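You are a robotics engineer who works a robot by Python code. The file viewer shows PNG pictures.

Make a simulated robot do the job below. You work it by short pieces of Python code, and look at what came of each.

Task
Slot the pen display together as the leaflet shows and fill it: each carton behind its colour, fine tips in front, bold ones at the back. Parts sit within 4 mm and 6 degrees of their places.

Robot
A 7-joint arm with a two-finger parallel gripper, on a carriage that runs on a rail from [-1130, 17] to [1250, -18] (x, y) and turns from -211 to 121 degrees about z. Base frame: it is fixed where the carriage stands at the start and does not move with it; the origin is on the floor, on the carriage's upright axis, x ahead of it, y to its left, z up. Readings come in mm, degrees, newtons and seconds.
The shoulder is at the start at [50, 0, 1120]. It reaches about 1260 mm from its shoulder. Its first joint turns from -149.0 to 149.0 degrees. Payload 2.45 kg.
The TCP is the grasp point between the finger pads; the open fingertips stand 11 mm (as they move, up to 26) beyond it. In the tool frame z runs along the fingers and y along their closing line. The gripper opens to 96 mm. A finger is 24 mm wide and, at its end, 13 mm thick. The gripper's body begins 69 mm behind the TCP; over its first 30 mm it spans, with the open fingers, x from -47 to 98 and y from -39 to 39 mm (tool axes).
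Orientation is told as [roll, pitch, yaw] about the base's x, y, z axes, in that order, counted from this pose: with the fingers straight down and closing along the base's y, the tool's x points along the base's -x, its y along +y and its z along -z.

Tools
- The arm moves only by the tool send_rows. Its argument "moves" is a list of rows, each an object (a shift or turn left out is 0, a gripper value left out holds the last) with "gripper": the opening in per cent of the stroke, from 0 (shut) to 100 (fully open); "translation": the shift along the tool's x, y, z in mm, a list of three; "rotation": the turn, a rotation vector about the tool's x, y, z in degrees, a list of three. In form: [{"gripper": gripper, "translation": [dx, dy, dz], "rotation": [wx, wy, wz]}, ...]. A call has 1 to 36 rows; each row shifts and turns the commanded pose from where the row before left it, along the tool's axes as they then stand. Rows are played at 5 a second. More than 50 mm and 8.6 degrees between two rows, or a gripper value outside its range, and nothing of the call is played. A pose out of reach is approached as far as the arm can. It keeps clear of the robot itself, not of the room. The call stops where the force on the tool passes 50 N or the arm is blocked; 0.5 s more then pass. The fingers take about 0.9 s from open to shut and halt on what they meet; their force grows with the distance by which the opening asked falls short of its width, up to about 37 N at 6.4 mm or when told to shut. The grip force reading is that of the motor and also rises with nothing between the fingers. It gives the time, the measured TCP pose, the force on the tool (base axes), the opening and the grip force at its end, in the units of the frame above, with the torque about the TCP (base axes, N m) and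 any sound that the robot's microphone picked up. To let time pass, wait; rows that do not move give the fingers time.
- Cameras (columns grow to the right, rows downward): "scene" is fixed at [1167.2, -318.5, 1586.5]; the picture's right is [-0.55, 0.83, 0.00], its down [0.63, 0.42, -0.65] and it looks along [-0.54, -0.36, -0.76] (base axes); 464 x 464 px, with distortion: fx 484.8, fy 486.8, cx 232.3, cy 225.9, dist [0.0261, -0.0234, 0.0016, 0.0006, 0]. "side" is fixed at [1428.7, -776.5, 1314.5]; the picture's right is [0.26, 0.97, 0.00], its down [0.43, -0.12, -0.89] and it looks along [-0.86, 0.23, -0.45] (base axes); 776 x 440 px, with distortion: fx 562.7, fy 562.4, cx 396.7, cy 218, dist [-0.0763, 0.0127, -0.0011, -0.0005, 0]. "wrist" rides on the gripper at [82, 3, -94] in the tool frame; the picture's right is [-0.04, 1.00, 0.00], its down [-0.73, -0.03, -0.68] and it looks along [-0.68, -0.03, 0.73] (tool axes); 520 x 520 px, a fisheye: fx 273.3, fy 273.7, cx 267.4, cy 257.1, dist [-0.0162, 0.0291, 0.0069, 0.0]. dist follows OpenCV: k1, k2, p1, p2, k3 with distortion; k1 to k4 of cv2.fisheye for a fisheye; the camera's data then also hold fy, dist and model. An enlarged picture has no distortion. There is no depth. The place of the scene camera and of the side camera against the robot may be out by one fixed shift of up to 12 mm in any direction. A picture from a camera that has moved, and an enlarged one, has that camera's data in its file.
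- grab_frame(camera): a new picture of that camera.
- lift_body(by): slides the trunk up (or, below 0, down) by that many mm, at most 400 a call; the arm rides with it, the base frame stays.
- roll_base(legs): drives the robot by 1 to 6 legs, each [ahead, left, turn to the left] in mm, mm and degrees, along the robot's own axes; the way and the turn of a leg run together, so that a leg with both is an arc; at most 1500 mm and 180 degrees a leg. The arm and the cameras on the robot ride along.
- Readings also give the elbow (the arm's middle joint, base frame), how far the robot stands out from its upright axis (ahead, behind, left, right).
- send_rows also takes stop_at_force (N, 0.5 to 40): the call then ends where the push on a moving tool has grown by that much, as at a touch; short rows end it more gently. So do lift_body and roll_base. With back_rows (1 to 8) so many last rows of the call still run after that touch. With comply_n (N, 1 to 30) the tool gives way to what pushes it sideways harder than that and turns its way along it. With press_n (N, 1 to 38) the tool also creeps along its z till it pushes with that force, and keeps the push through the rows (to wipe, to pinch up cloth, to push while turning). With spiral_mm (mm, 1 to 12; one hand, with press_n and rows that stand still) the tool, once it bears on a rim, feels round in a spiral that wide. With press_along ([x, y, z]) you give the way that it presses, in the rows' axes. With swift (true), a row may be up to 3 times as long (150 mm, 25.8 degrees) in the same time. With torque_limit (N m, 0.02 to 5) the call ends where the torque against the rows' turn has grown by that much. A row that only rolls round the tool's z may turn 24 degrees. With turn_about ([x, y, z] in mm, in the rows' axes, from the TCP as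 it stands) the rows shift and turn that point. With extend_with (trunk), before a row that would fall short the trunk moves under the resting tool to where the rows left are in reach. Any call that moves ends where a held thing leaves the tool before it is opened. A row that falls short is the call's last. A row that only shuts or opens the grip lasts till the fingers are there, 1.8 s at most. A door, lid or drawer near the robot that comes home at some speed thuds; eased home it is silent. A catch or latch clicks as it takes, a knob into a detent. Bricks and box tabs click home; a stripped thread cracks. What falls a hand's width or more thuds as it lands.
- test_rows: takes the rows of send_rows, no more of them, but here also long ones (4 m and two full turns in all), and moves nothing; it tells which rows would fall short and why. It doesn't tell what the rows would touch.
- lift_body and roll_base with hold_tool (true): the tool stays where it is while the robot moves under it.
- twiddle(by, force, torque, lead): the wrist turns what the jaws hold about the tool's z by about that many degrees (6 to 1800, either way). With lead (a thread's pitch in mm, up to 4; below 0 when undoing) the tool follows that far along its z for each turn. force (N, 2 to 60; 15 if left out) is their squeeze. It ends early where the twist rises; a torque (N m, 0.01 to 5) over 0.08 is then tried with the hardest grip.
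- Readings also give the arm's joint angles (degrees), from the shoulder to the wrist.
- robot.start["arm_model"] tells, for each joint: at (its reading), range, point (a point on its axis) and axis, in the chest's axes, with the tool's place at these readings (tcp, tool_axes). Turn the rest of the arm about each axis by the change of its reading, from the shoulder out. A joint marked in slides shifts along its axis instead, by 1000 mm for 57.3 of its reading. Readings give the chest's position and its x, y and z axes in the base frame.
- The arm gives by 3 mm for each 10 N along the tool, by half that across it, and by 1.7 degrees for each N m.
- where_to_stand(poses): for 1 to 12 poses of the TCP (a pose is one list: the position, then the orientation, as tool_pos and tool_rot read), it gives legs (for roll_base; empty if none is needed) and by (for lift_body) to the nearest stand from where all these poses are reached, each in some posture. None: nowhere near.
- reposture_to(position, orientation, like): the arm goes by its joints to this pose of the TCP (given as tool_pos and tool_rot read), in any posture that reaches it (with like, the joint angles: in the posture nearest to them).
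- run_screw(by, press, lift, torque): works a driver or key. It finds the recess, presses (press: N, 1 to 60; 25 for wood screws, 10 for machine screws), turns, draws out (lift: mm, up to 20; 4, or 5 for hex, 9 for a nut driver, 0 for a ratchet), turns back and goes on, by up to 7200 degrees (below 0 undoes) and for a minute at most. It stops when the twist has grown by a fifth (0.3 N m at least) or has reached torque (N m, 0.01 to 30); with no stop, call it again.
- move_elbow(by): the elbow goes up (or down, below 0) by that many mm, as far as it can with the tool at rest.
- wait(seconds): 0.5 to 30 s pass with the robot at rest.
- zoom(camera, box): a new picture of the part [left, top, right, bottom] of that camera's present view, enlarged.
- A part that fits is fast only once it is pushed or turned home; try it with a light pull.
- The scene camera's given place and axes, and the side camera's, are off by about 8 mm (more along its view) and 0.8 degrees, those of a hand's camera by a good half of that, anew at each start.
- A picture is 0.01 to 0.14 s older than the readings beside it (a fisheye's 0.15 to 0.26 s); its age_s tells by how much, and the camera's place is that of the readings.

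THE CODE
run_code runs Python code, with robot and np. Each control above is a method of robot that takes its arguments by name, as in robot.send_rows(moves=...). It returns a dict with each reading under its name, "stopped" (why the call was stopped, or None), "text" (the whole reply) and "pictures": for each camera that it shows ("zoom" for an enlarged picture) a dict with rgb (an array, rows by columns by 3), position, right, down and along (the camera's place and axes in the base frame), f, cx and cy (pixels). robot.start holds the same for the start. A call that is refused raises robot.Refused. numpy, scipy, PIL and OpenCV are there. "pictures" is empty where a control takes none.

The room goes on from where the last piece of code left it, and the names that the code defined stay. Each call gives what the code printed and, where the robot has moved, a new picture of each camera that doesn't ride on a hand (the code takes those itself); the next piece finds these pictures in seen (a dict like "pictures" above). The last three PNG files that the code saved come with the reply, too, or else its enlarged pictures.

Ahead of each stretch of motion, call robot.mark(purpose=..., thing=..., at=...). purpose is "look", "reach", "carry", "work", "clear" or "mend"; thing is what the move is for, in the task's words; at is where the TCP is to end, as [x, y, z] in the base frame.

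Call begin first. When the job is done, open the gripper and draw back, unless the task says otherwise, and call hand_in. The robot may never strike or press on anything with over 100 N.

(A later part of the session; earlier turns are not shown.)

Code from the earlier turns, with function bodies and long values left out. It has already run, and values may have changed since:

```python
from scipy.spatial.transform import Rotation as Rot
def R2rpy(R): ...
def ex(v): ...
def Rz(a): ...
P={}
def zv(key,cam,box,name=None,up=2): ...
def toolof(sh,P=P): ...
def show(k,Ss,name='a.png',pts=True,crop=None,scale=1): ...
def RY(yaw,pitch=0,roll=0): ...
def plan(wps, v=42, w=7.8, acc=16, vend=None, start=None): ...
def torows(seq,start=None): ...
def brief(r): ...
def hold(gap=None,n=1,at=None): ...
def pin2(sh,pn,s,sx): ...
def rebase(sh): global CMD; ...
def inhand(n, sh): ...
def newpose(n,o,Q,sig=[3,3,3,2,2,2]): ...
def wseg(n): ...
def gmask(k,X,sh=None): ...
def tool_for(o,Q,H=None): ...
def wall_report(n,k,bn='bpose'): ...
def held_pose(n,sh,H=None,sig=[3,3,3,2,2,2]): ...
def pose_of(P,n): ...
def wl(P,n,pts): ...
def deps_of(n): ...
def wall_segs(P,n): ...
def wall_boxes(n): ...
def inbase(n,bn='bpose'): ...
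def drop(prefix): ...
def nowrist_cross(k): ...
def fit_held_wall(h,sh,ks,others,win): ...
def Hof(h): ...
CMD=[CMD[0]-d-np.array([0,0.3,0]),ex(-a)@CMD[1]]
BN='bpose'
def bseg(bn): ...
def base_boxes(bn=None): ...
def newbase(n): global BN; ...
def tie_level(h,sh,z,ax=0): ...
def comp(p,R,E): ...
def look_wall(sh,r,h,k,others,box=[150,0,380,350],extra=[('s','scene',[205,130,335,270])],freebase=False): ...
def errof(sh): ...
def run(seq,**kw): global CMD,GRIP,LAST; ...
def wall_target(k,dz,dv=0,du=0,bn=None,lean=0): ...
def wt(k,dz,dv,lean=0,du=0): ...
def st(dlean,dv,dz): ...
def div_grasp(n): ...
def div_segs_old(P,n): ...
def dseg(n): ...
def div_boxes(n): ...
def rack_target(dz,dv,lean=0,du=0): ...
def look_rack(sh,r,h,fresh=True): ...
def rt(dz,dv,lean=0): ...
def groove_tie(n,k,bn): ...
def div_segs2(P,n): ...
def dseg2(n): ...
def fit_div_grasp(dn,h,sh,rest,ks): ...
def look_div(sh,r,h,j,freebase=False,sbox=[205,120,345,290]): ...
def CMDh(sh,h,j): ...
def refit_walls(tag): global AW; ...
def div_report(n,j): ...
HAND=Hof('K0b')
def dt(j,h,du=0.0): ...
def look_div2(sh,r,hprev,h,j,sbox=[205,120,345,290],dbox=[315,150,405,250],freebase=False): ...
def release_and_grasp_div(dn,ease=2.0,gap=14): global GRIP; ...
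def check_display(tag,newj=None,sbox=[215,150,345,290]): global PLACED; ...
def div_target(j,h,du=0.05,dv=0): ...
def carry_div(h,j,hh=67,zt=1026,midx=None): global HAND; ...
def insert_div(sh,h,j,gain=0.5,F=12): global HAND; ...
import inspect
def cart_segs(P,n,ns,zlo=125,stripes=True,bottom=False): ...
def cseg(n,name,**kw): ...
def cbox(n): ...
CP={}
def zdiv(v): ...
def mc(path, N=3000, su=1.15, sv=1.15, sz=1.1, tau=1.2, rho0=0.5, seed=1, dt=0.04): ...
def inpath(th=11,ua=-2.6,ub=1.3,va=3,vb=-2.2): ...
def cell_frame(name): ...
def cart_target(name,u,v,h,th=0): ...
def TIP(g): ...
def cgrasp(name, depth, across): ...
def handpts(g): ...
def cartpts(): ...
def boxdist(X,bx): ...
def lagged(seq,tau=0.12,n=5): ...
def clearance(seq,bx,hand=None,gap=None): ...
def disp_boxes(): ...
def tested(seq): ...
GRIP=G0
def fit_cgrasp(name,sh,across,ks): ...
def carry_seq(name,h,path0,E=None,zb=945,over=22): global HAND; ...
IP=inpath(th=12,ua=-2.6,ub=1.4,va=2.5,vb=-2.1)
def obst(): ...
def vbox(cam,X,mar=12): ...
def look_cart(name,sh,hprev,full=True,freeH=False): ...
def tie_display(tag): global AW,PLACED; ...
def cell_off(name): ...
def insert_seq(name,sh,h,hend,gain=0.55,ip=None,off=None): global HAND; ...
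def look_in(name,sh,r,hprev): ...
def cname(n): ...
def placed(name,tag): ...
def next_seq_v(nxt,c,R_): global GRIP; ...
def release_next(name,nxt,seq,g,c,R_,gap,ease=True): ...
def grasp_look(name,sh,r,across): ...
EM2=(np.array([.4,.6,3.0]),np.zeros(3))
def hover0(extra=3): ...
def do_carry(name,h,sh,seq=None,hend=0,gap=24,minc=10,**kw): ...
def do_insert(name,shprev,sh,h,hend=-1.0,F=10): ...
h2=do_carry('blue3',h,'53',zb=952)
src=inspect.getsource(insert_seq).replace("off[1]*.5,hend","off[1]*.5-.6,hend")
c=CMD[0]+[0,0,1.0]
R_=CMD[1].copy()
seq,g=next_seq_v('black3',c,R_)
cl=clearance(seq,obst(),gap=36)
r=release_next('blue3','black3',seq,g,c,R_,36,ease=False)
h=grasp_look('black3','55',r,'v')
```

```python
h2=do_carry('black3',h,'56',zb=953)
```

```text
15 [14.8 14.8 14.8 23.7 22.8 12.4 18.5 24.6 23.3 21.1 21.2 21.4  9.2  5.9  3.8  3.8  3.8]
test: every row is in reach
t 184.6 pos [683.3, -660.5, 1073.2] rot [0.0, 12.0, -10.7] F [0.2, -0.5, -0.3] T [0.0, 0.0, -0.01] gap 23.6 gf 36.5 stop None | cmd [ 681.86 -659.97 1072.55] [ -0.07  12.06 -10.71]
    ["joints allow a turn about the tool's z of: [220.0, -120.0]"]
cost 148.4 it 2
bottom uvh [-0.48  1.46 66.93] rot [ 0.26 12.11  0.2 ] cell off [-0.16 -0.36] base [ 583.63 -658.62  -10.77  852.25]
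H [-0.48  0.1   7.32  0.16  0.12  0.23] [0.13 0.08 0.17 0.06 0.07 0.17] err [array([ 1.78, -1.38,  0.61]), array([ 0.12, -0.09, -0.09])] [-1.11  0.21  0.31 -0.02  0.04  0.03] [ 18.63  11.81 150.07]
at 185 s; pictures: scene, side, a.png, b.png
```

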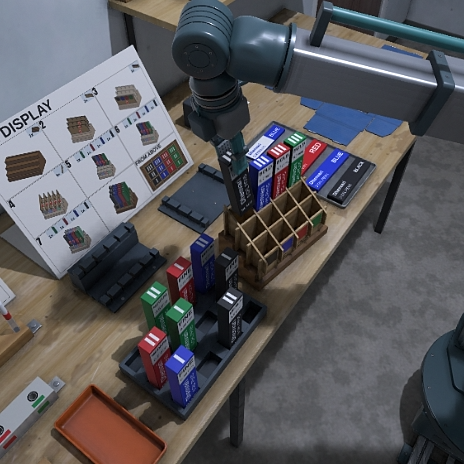

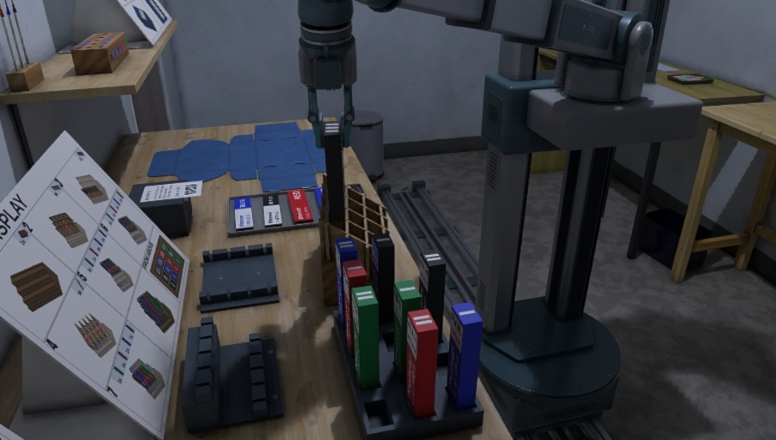

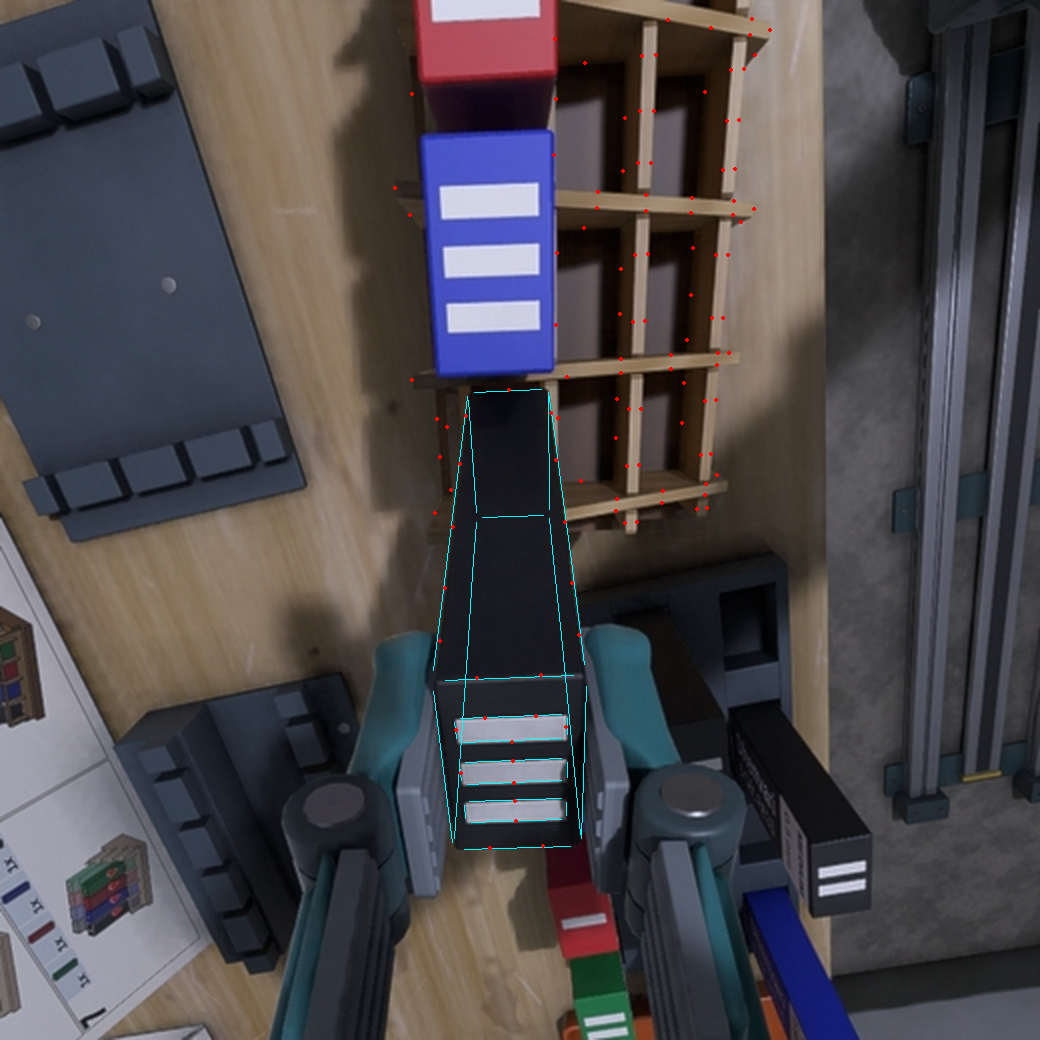

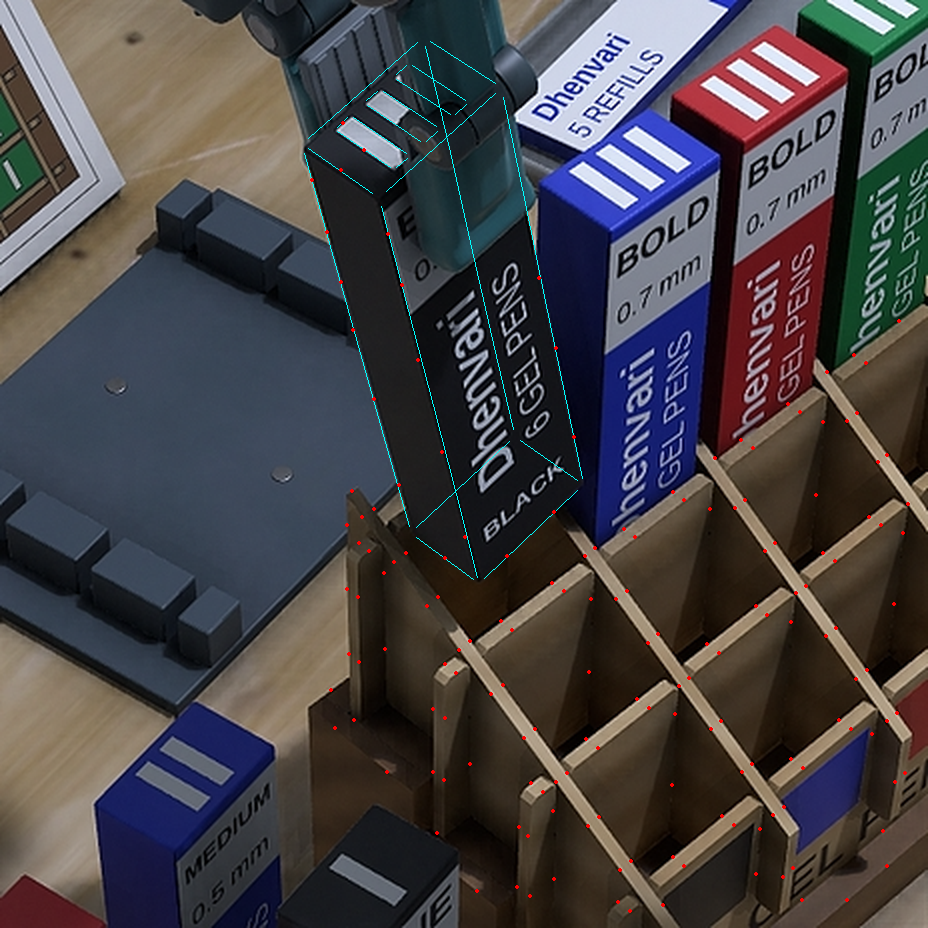

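```python
def insert_seq(name,sh,h,hend,gain=0.6,ip=None,off=None,vend=-.6):
    global HAND
    E=errof(sh);HAND=Hof(h);E=(E[0]*gain+EM2[0]*(1-gain),E[1]*gain);off=cell_off(name) if off is None else off
    seq=[]
    for u,v,hh,th in (ip or IP):
        seq.append((*comp(*tool_for(*cart_target(name,u+off[0],v+off[1],hh,th)),E),GRIP))
    seq[0][0][2]=min(seq[0][0][2],CMD[0][2]-1.5)
    E2=(E[0]*.4+EM2[0]*.6,E[1]*.4)
    pe,Re=comp(*tool_for(*cart_target(name,off[0]*.5,off[1]*.5+vend,hend,0)),E2)
    n=int(np.ceil(np.linalg.norm(pe-seq[-1][0])/5));p1,R1,_=seq[-1];rv=Rot.from_matrix(Re@R1.T).as_rotvec(degrees=True)
    ss=list(np.linspace(0,1,n+1)[1:]);ss=ss[:-1]+[1-.35/n,1]
    return seq+[(p1+(pe-p1)*s,ex(rv*s)@R1,GRIP) for s in ss]
r,h3,b=do_insert('black3','56','57',h2)
```

```text
test: every row is in reach
t 189.3 pos [650.5, -656.0, 1010.3] rot [-0.1, -0.2, -11.2] F [-0.5, -0.2, 1.4] T [0.0, -0.03, 0.02] gap 23.6 gf 36.9 stop None | cmd [ 650.56 -656.95 1006.21] [ -0.19  -0.1  -10.97]
    ["joints allow a turn about the tool's z of: [220.0, -110.0]"]
cost 160.3 it 2
bottom uvh [-0.71  0.33  0.42] rot [ 0.14 -0.06 -0.65] cell off [-0.14 -0.33] base [ 583.58 -658.51  -10.8   852.25]
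H [-0.47  0.06  7.29  0.33  0.1  -0.33] [0.13 0.08 0.16 0.09 0.12 0.16] err [array([0.05, 1.11, 3.82]), array([-0.01, -0.06, -0.15])] [-0.25  0.87  0.3   0.01 -0.02 -0.01] [ 18.63  11.81 150.07]
at 189 s; pictures: scene, side, b.png
```

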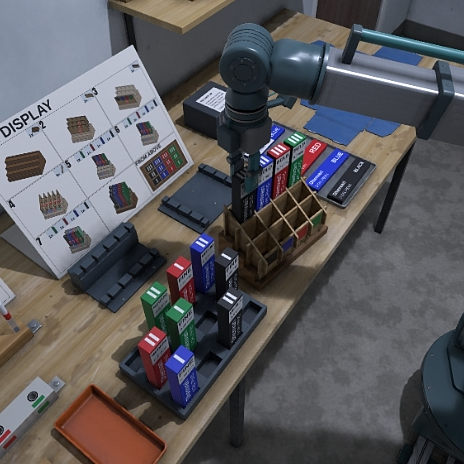

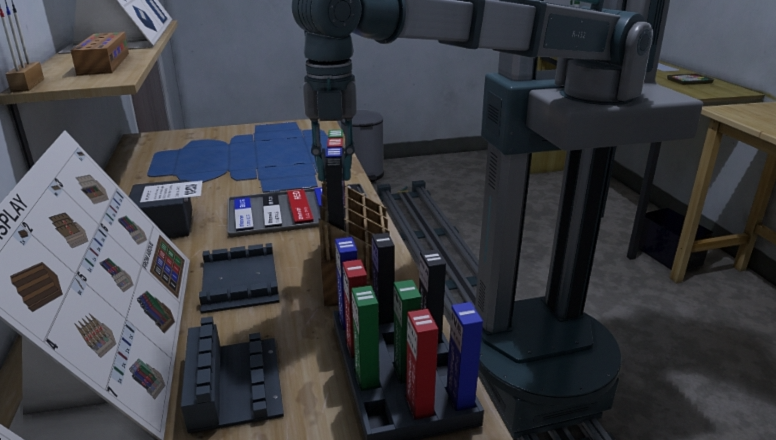

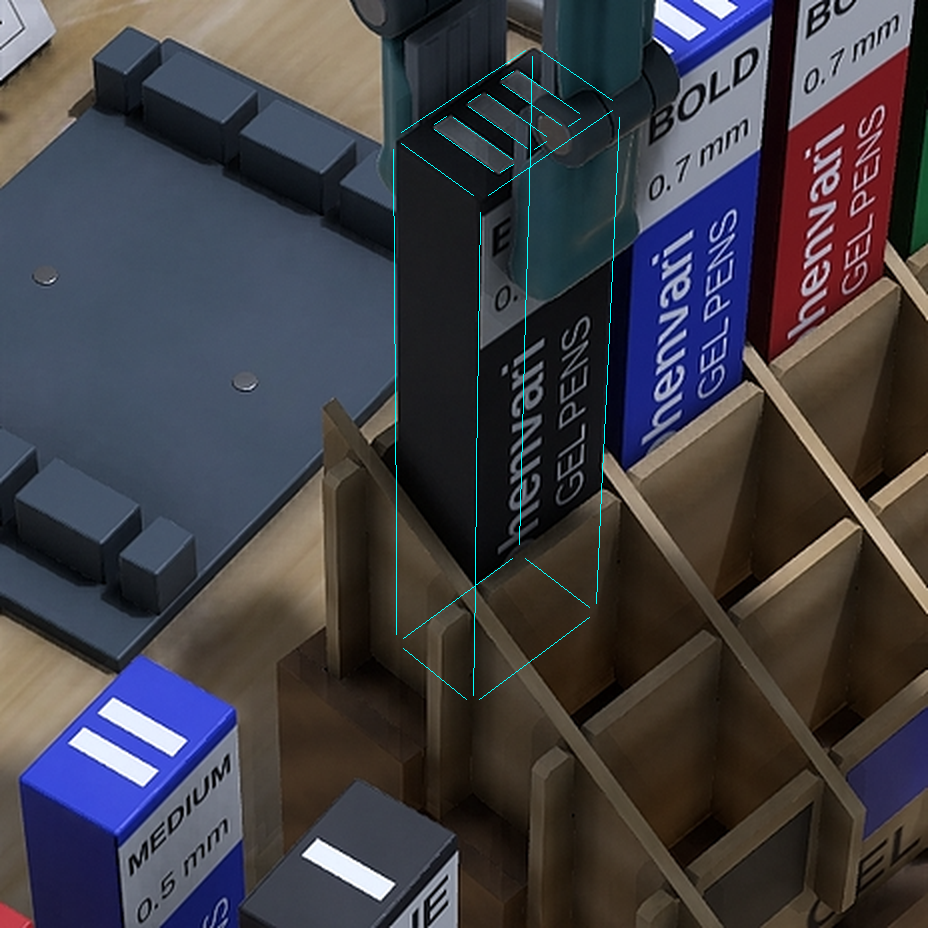

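```python
placed('black3','57')
c=CMD[0].copy();R_=CMD[1].copy()
def cgrasp_u(name,depth):
    g,Rg=cgrasp(name,depth,'u');return g+[0,1.0,0],Rg
g,Rg=cgrasp_u('green2',14);g2,Rg2=comp(g,Rg,EM2);U=Rz(P[BN][2])[:,0]
G0=GRIP;GRIP=36/.96
seq=plan([(c+U*50+[0,0,12],None,14,None),([g2[0]-70,g2[1],1012],RY(-70),30,48),([g2[0],g2[1],1000],Rg2,36,None),(g2,None,0,None)],v=44,w=8.3,vend=9,start=[c,R_]);GRIP=G0
cl=clearance(seq,obst());print(len(seq),cl);tested(seq)
for s in seq: print(s[0].round(1),R2rpy(s[1]).round(1),round(s[2]*.96))
assert cl.min()>3.5
r=release_next('black3','green2',seq,g,c,R_,36,ease=False)
h=grasp_look('green2','58',r,'u')
zv('d58z','side',[345,250,395,320],'b.png')
```

```text
16 [ 4.9  4.9 11.1 20.9 33.1 44.3 54.4 55.  54.2 52.8 47.5 41.1 25.3  5.8  4.2  4.6  4.9  4.9]
test: every row is in reach
[ 658.9 -658.5 1008.2] [ -0.2  -0.1 -11. ] 36
[ 682.1 -663.  1013.9] [ -0.2  -0.1 -11. ] 36
[ 709.  -666.2 1017.6] [ -0.2  -0.1 -14. ] 48
[ 722.7 -666.1 1017. ] [ -0.1  -0.1 -22.2] 48
[ 739.6 -665.9 1016.2] [ -0.1  -0.1 -30.4] 48
[ 756.5 -665.8 1015.3] [ -0.1  -0.1 -38.6] 48
[ 773.3 -665.6 1014.4] [ -0.1  -0.1 -46.8] 48
[ 790.2 -665.4 1013.6] [ -0.  -0. -55.] 48
[ 802.9 -665.3 1012.8] [ -0.   -0.  -63.2] 48
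[ 819.2 -665.2 1011.3] [  0.    0.  -71.4] 48
[ 853.4 -665.1 1006.5] [  0.    0.  -79.6] 48
[ 873.2 -665.1 1000. ] [  0.    0.  -87.2] 48
[ 887.3 -665.1  984.1] [  0.    0.  -90.8] 48
[ 891.  -665.1  961.9] [  0.    0.  -90.8] 48
[ 891.  -665.1  948.1] [  0.    0.  -90.8] 48
[ 891.  -665.1  943. ] [  0.    0.  -90.8] 48
t 190.0 pos [650.9, -656.5, 1008.2] rot [-0.1, -0.2, -11.2] F [0.5, 0.0, -0.6] T [-0.04, 0.01, 0.0] gap 36.2 gf 0.1 stop None | cmd [ 650.56 -656.95 1006.21] [ -0.19  -0.1  -10.97]
    ['mean force: [0.01, -0.09, 1.09]', "joints allow a turn about the tool's z of: [220.0, -110.0]"]
t 194.3 pos [891.3, -663.4, 945.1] rot [-0.1, 0.2, -91.0] F [0.2, 0.5, 1.1] T [0.03, 0.0, -0.01] gap 37.1 gf 36.3 stop None | cmd [ 891.   -665.12  943.  ] [  0.     0.   -90.85]
    ['mean force: [-0.09, -0.15, 0.06]', "joints allow a turn about the tool's z of: [130.0, -210.0]"]
cost 48.1 it 2
H [-1.17  0.14 17.88 -0.14 -0.2   0.03] [0.11 0.1  0.19 0.1  0.18 0.15] err [array([-0.08,  0.61,  2.36]), array([ 0.23,  0.15, -0.2 ])] [-0.21 -0.42  0.74  0.02 -0.03  0.05]
at 194 s; pictures: scene, side, a.png, b.png
```

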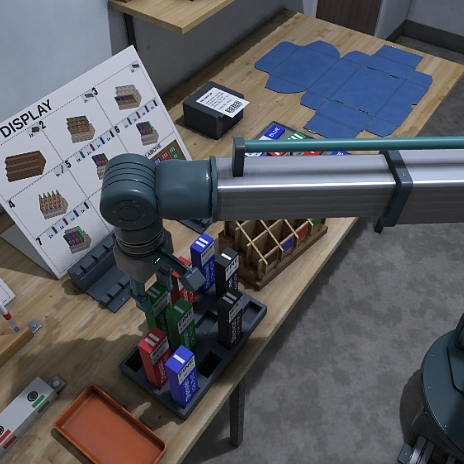

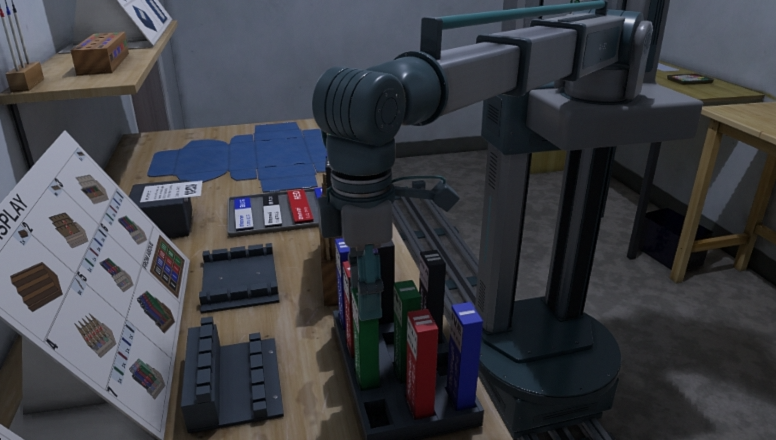

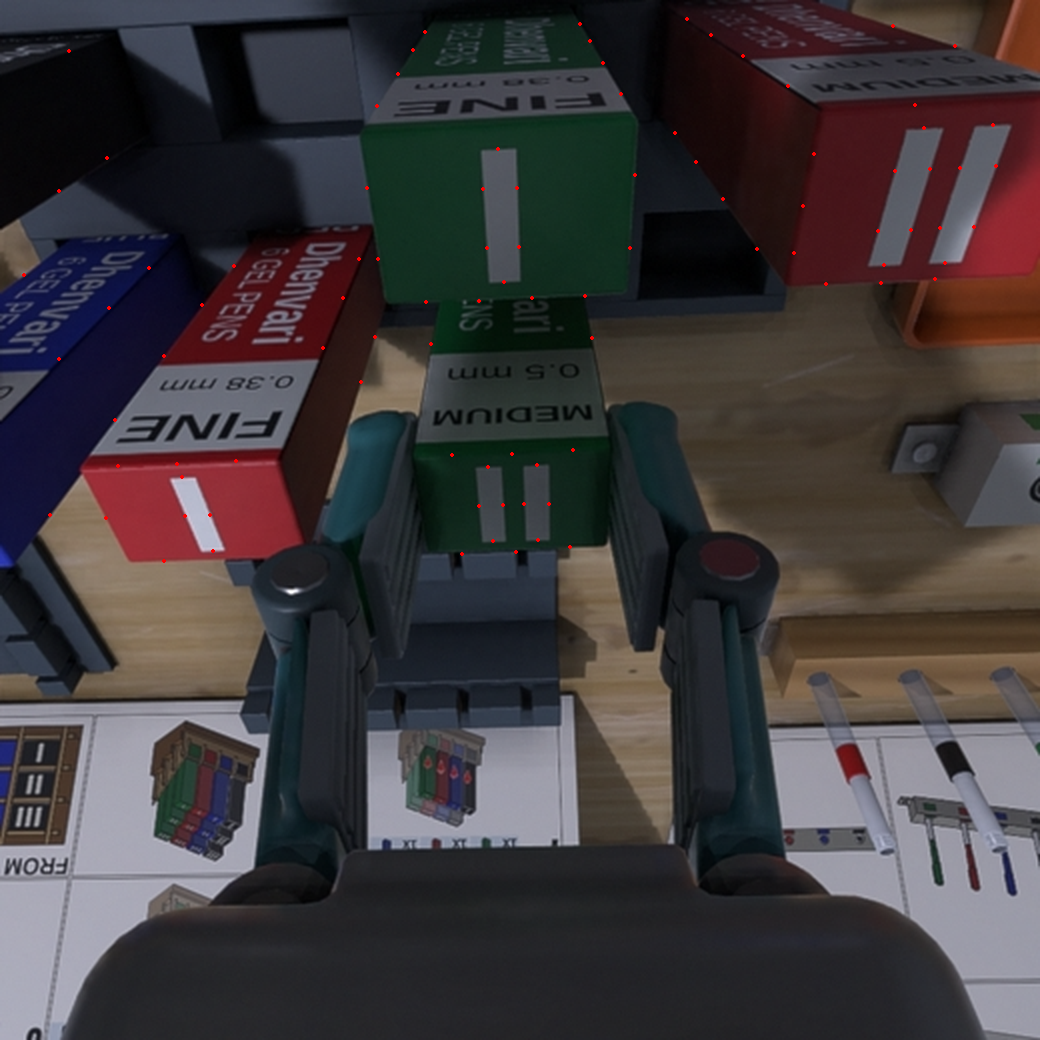

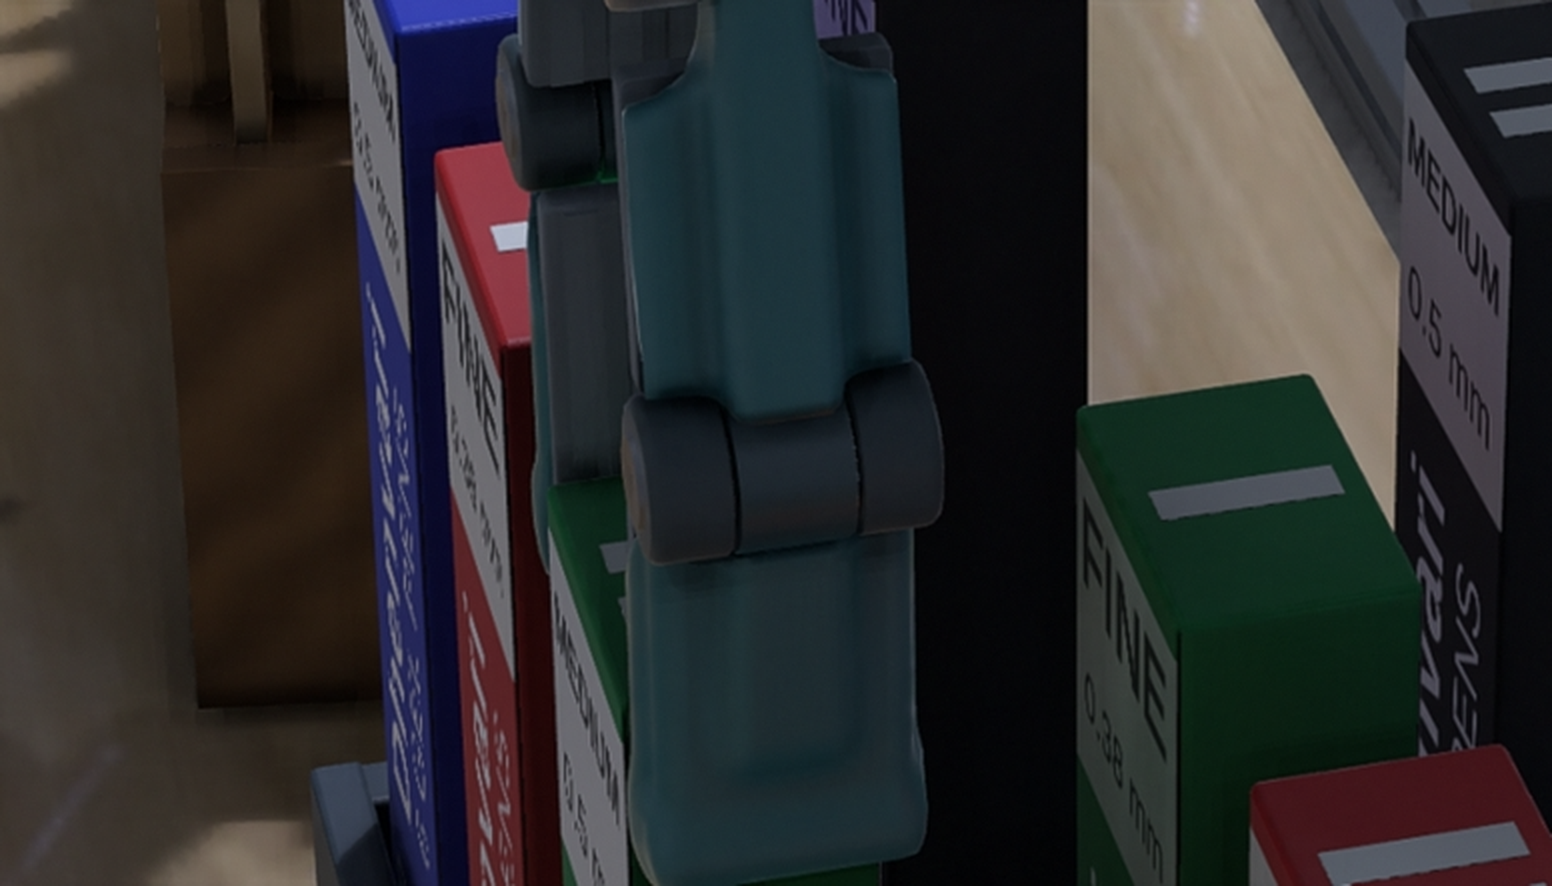

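```python
t,R=toolof('58');gg=18.6
def fbox(sy,z):
    pts=[[-12,sy*gg,z],[12,sy*gg,z],[12,sy*(gg+13),z],[-12,sy*(gg+13),z]]
    return [[t+R@pts[i],t+R@pts[(i+1)%4]] for i in range(4)]+[[t+R@p,t+R@(np.array(p)-[0,0,30])] for p in pts]
S=np.array(fbox(1,32.4)+fbox(-1,32.4))
zv('d58z','side',[345,285,400,330]);show('d58z',[S],'a.png',pts=False)
zv('s58z','scene',[125,275,185,335]);show('s58z',[S],'b.png',pts=False)
zv('w58z','wrist',[210,190,330,300]);show('w58z',[S],'c.png',pts=False)
seq=carry_seq('green2',h,hover0(),zb=950);print(len(seq),clearance(seq,obst(),HAND,37))
for s in seq: print(s[0].round(1),R2rpy(s[1]).round(1))
```

```text
16 [10.7 10.7 15.3 24.4 21.8 11.8 19.3 22.1  7.6  7.4  7.5  7.8  8.4  8.6  6.   3.4  3.4  3.4]
[ 891.  -665.1  951.7] [  0.    0.  -90.8]
[ 891.  -665.1  976.2] [  0.    0.  -90.8]
[ 891.  -665.1 1016.1] [  0.    0.  -90.8]
[ 891.  -665.1 1061.6] [ -0.2   0.  -91. ]
[ 888.5 -664.7 1106.9] [ -0.5   0.  -91.2]
[ 849.8 -657.6 1121.8] [ -2.1   0.2 -92.6]
[ 805.  -649.4 1120.1] [ -3.7   0.3 -93.9]
[ 760.2 -641.2 1118.5] [ -5.3   0.3 -95.2]
[ 715.5 -633.  1116.8] [ -6.9   0.3 -96.5]
[ 670.7 -624.8 1115.1] [ -8.5   0.3 -97.9]
[ 628.  -616.9 1113.5] [-10.1   0.3 -99.1]
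[ 593.1 -610.6 1111.9] [ -11.9    0.1 -100.7]
[ 569.9 -606.3 1098.6] [ -12.2    0.1 -100.9]
[ 562.7 -604.9 1079.9] [ -12.2    0.1 -100.9]
[ 560.1 -604.5 1067.8] [ -12.2    0.1 -100.9]
[ 559.2 -604.3 1063.3] [ -12.2    0.1 -100.9]
at 194 s; pictures: a.png, b.png, c.png
```

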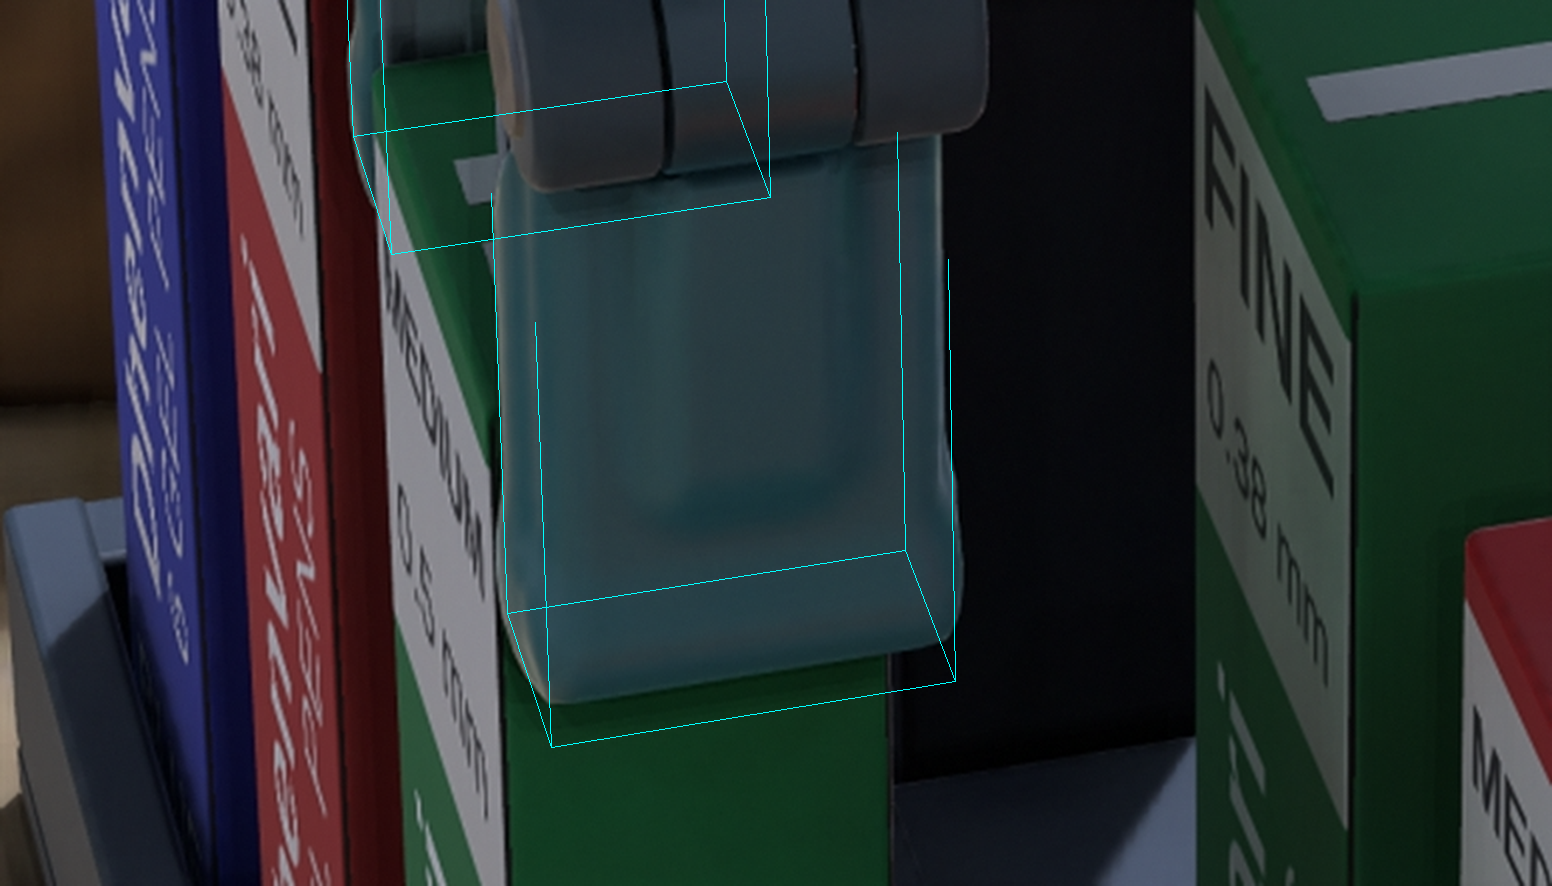

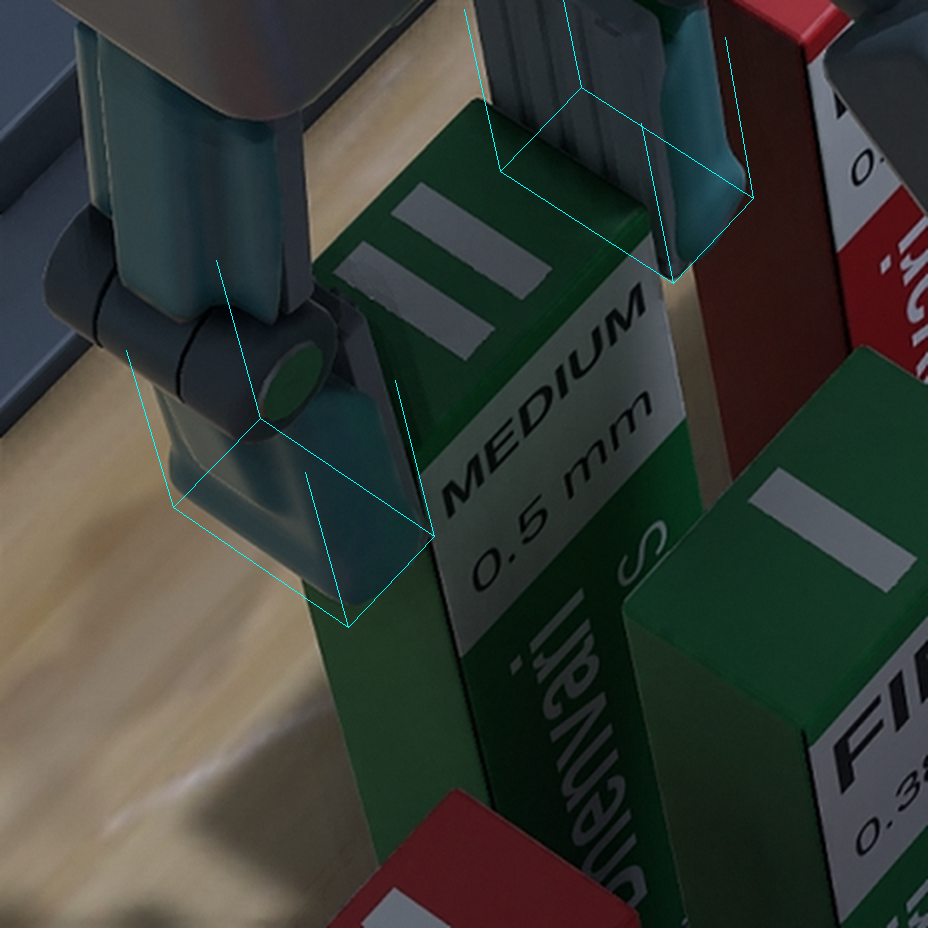

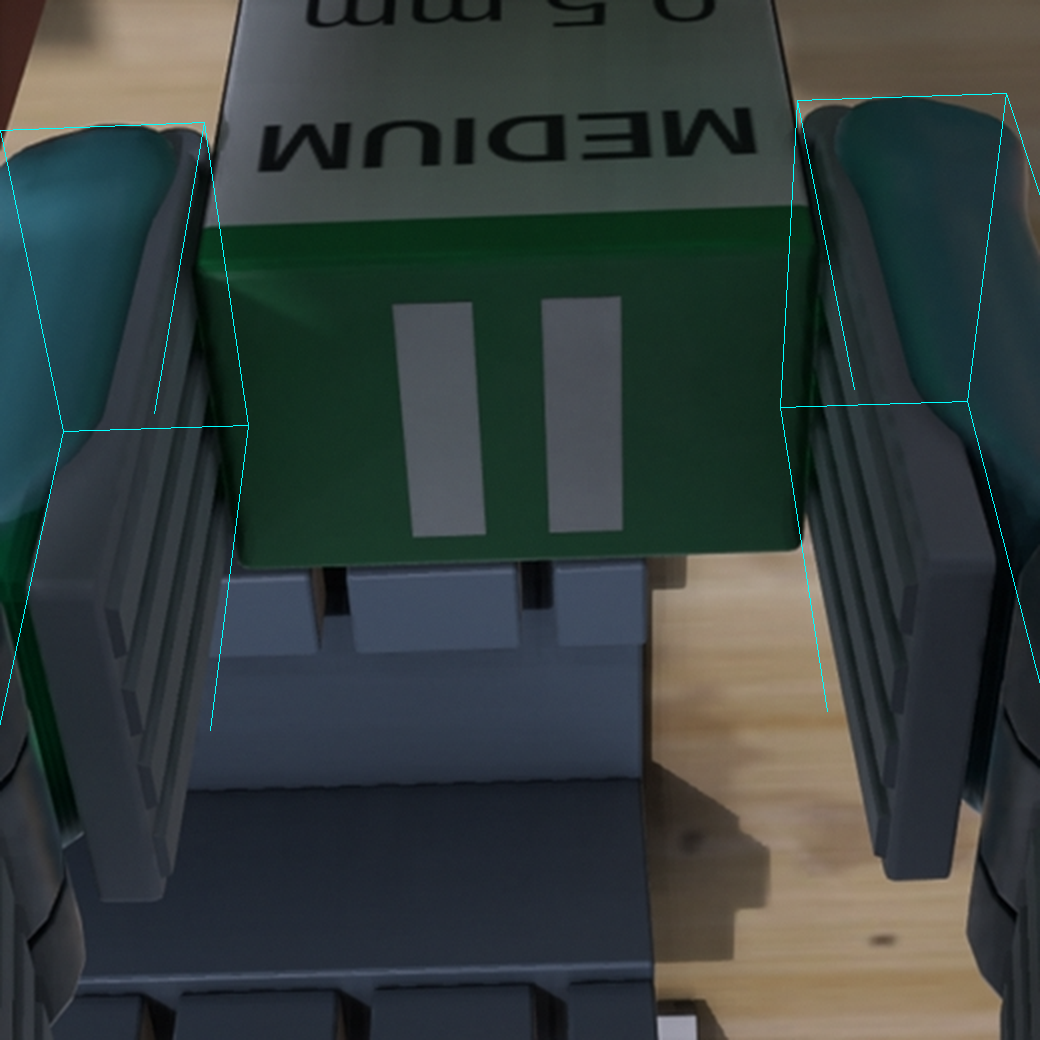

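```python
def carry_seq2(name,h,path0,zb=950,fwd=14,over=30,viav=22,via=True,E=None,b1=32):
    global HAND
    HAND=Hof(h);E=E or EM3;Hc=P['cdim'][2]
    pT,RT=comp(*tool_for(*cart_target(name,*path0)),E);c=CMD[0].copy();R0=CMD[1]
    lift=zb-(927.7-Hc);top=c+[0,0,lift];O,Q=cell_frame(name)
    ob,Rc=cart_target(name,*path0);ax=Rc[:,2];bT=ob-ax*Hc
    rv=Rot.from_matrix(RT@R0.T).as_rotvec(degrees=True);Rf=lambda s:ex(rv*s)@R0
    def tool_at(b,R): return b+R@HAND[1][:,2]*Hc-R@HAND[0]-E[0]
    bA=bT+ax*over+Q[:,1]*fwd;b0=P[CP[name]][:3]*[1,1,0]+[0,0,zb+8]
    wps=[(c+[0,0,lift*.55],None,10,None),(top+[0,0,8],Rf(.05),b1,None)]
    if via:
        s=(b0[0]-715)/(b0[0]-bA[0]);bV=b0+(bA-b0)*s;bV[2]=zb-2
        dv=(Q.T@(bV-O))[1]
        if dv<viav: bV=bV+Q[:,1]*(viav-dv)
        wps.append((tool_at(bV,Rf(min(1,.15+s))),Rf(min(1,.15+s)),40,None))
    wps+=[(tool_at(bA,RT),RT,over*.8,None),(pT,None,0,None)]
    return plan(wps,v=46,acc=16,vend=8)
EM3=(np.array([1.0,0.2,2.2]),np.zeros(3))
seq=carry_seq2('green2',h,hover0(),zb=952);print(len(seq),clearance(seq,obst(),HAND,37))
for s in seq: print(s[0].round(1),R2rpy(s[1]).round(1))
```

```text
16 [10.7 10.7 15.  24.4 22.6 12.7 19.5 19.7 17.8 21.  24.6 23.8 22.2 15.9  7.7  3.8  3.8  3.8]
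[ 891.  -665.1  951.6] [  0.    0.  -90.8]
[ 891.  -665.1  975.6] [  0.    0.  -90.8]
[ 891.  -665.1 1015. ] [  0.    0.  -90.8]
[ 891.  -665.1 1060.2] [ -0.1   0.  -91. ]
[ 889.7 -664.7 1105.3] [ -0.5   0.  -91.2]
[ 854.6 -653.8 1122.7] [ -2.3   0.2 -92.8]
[ 811.6 -640.3 1119.6] [ -4.4   0.3 -94.4]
[ 768.5 -627.  1116.4] [ -6.4   0.3 -96.1]
[ 724.8 -616.1 1112.4] [ -8.2   0.3 -97.5]
[ 680.6 -608.6 1107.3] [ -9.3   0.3 -98.5]
[ 638.5 -602.2 1102.1] [-10.4   0.2 -99.4]
[ 603.8 -596.9 1097.9] [ -11.3    0.2 -100.1]
[ 577.1 -593.9 1092.4] [ -12.2    0.1 -100.9]
[ 563.6 -597.7 1078.8] [ -12.2    0.1 -100.9]
[ 559.8 -602.2 1068.1] [ -12.2    0.1 -100.9]
[ 558.6 -603.9 1064.1] [ -12.2    0.1 -100.9]
at 194 s; pictures: none, as the robot has not moved
```

```python
h2=do_carry('green2',h,'59',seq=seq,gap=37)
show('d59',[cart_segs(P,(h2,'59'),2,bottom=True)],'c.png')
```

```text
16 [10.7 10.7 15.  24.4 22.6 12.7 19.5 19.7 17.8 21.  24.6 23.8 22.2 15.9  7.7  3.8  3.8  3.8]
test: every row is in reach
t 198.0 pos [558.5, -605.0, 1067.0] rot [-12.2, 0.5, -100.9] F [-0.9, -0.2, -1.5] T [0.04, -0.01, -0.01] gap 37.1 gf 36.8 stop None | cmd [ 558.6  -603.88 1064.14] [ -12.2     0.13 -100.86]
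    ["joints allow a turn about the tool's z of: [140.0, -200.0]"]
cost 130.1 it 2
bottom uvh [-1.6   1.96 68.72] rot [ 0.11 12.08  0.61] cell off [-0.09  0.05] base [ 583.32 -658.85  -10.85  852.25]
H [-1.42  0.09 18.52 -0.43 -0.15  0.63] [0.15 0.09 0.21 0.07 0.08 0.17] err [array([ 1.46, -0.76,  1.74]), array([ 0.33, -0.03, -0.1 ])] [ 0.8  -0.32  1.19  0.06 -0.02  0.01] [ 18.63  11.81 150.07]
at 198 s; pictures: scene, side, a.png, b.png, c.png
```

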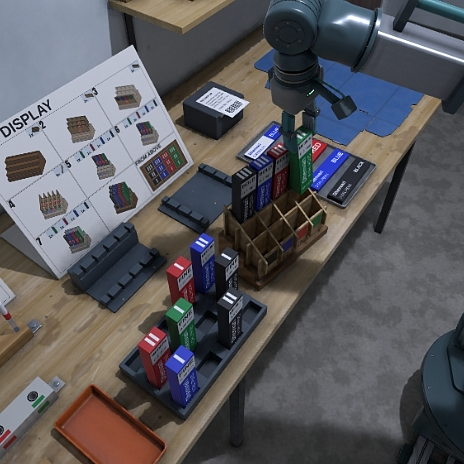

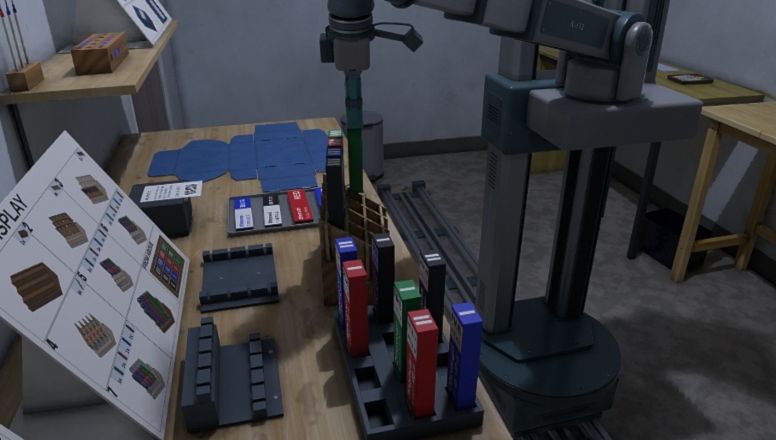

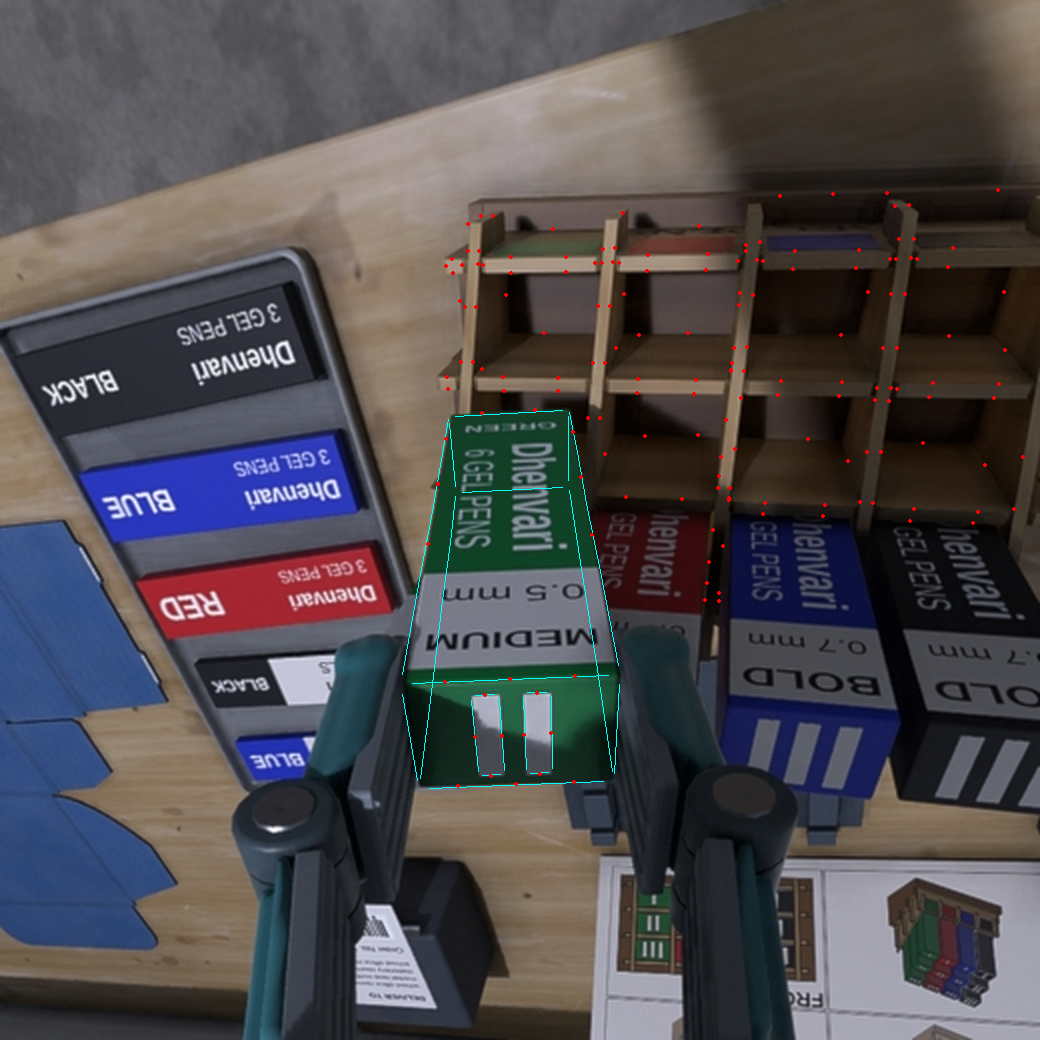

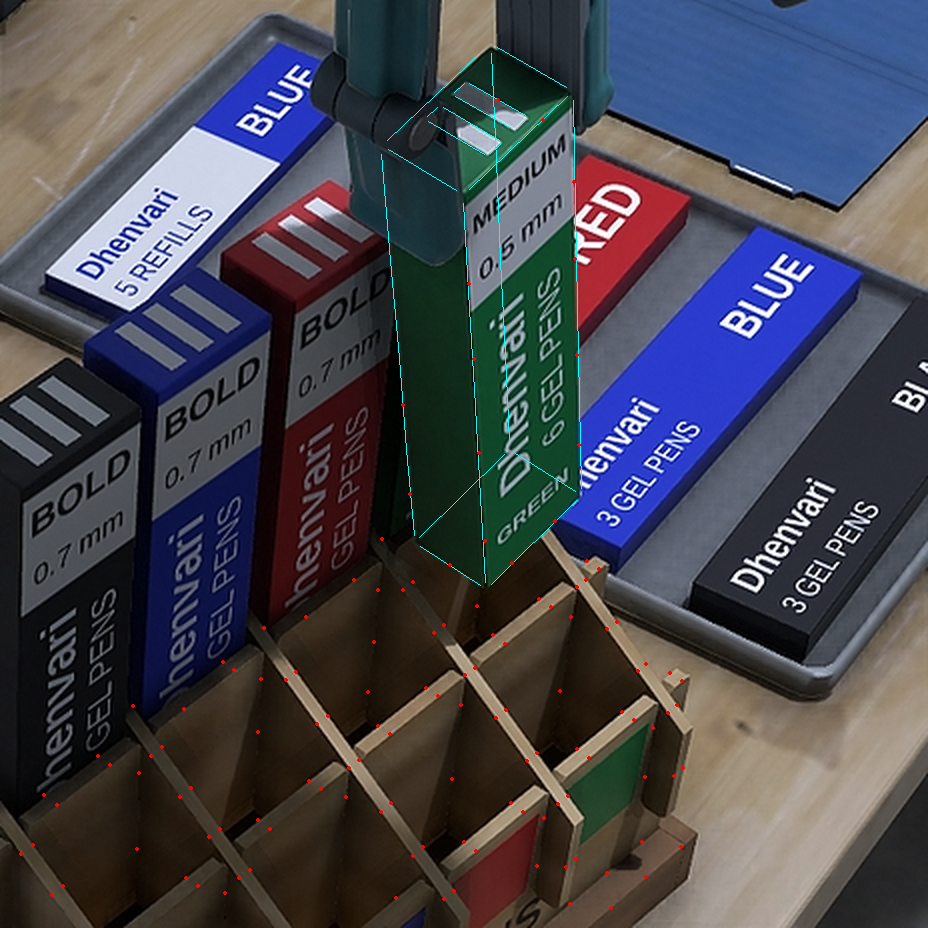

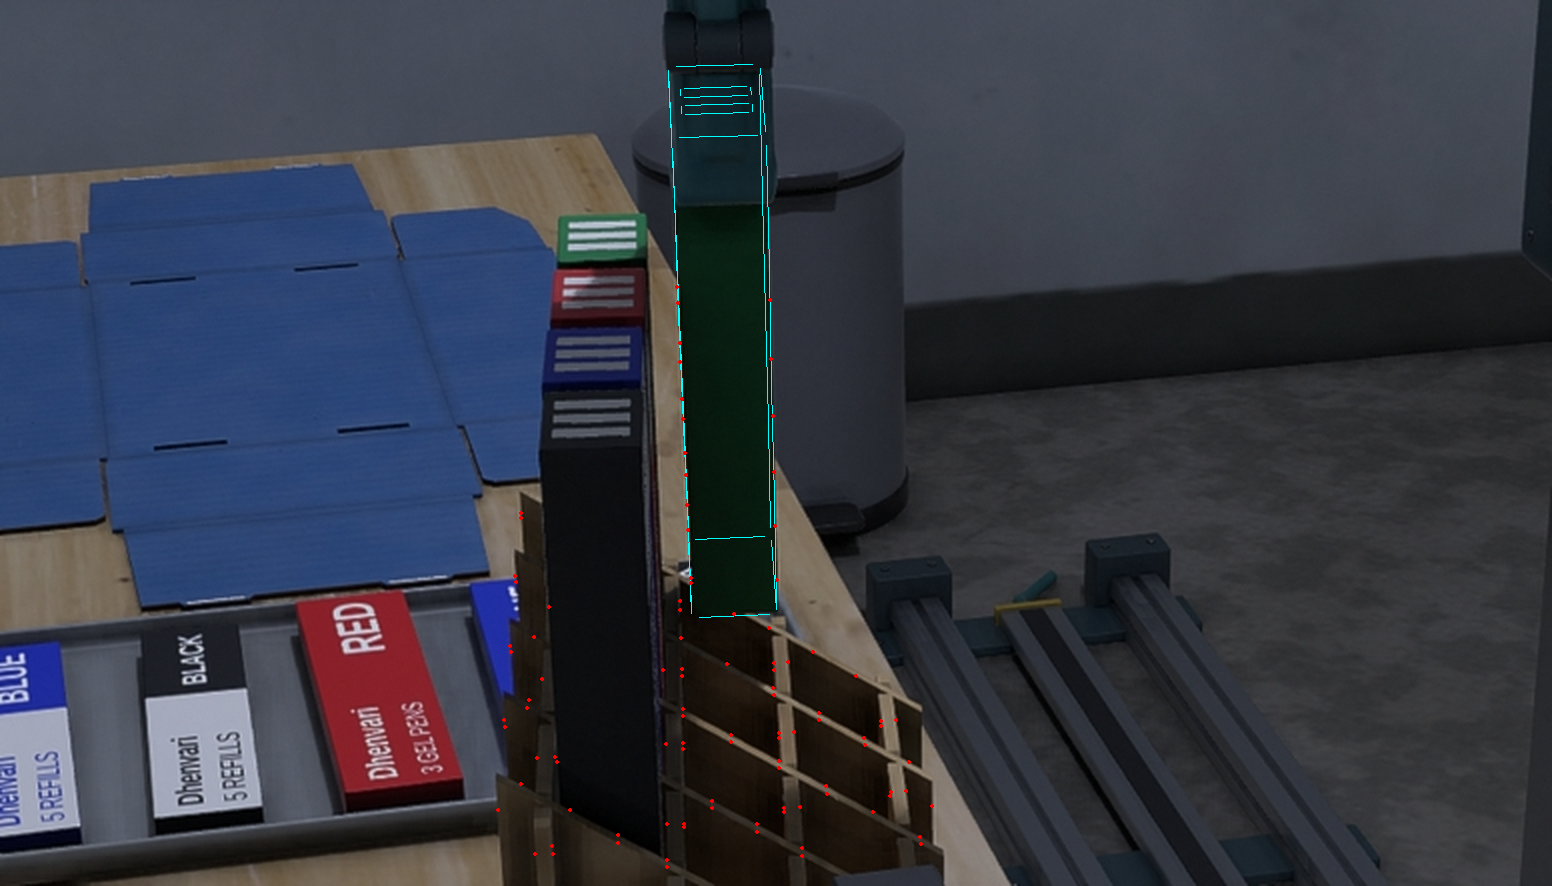

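```python
def do_insert(name,shprev,sh,h,hend=-1.0,F=10,vend=-.3):
    seq=insert_seq(name,shprev,h,hend,vend=vend);tested(seq)
    r=run(seq,stop_at_force=F)
    h3,b,S,ks=look_in(name,sh,r,h);show(ks[1],S,'b.png',pts=False);show(ks[2],S,'c.png',pts=False)
    return r,h3,b
r,h3,b=do_insert('green2','59','60',h2)
```

```text
test: every row is in reach
t 202.7 pos [526.3, -601.0, 1000.1] rot [-0.1, 0.4, -101.4] F [-0.8, 0.5, 0.9] T [-0.03, 0.01, 0.0] gap 37.1 gf 37.6 stop None | cmd [ 525.88 -600.63  997.19] [  -0.14    0.35 -101.46]
    ["joints allow a turn about the tool's z of: [140.0, -200.0]"]
cost 143.0 it 2
bottom uvh [-0.55  0.26 -0.47] rot [0.01 0.04 0.48] cell off [-0.05  0.53] base [ 583.45 -658.76  -10.81  852.25]
H [-1.75  0.07 18.84 -0.4  -0.11  1.06] [0.15 0.09 0.22 0.13 0.12 0.15] err [array([0.52, 1.22, 3.55]), array([ 0.06, -0.  ,  0.07])] [-0.64  0.24 -0.04  0.04  0.    0.01] [ 18.63  11.81 150.07]
at 203 s; pictures: scene, side, b.png, c.png
```

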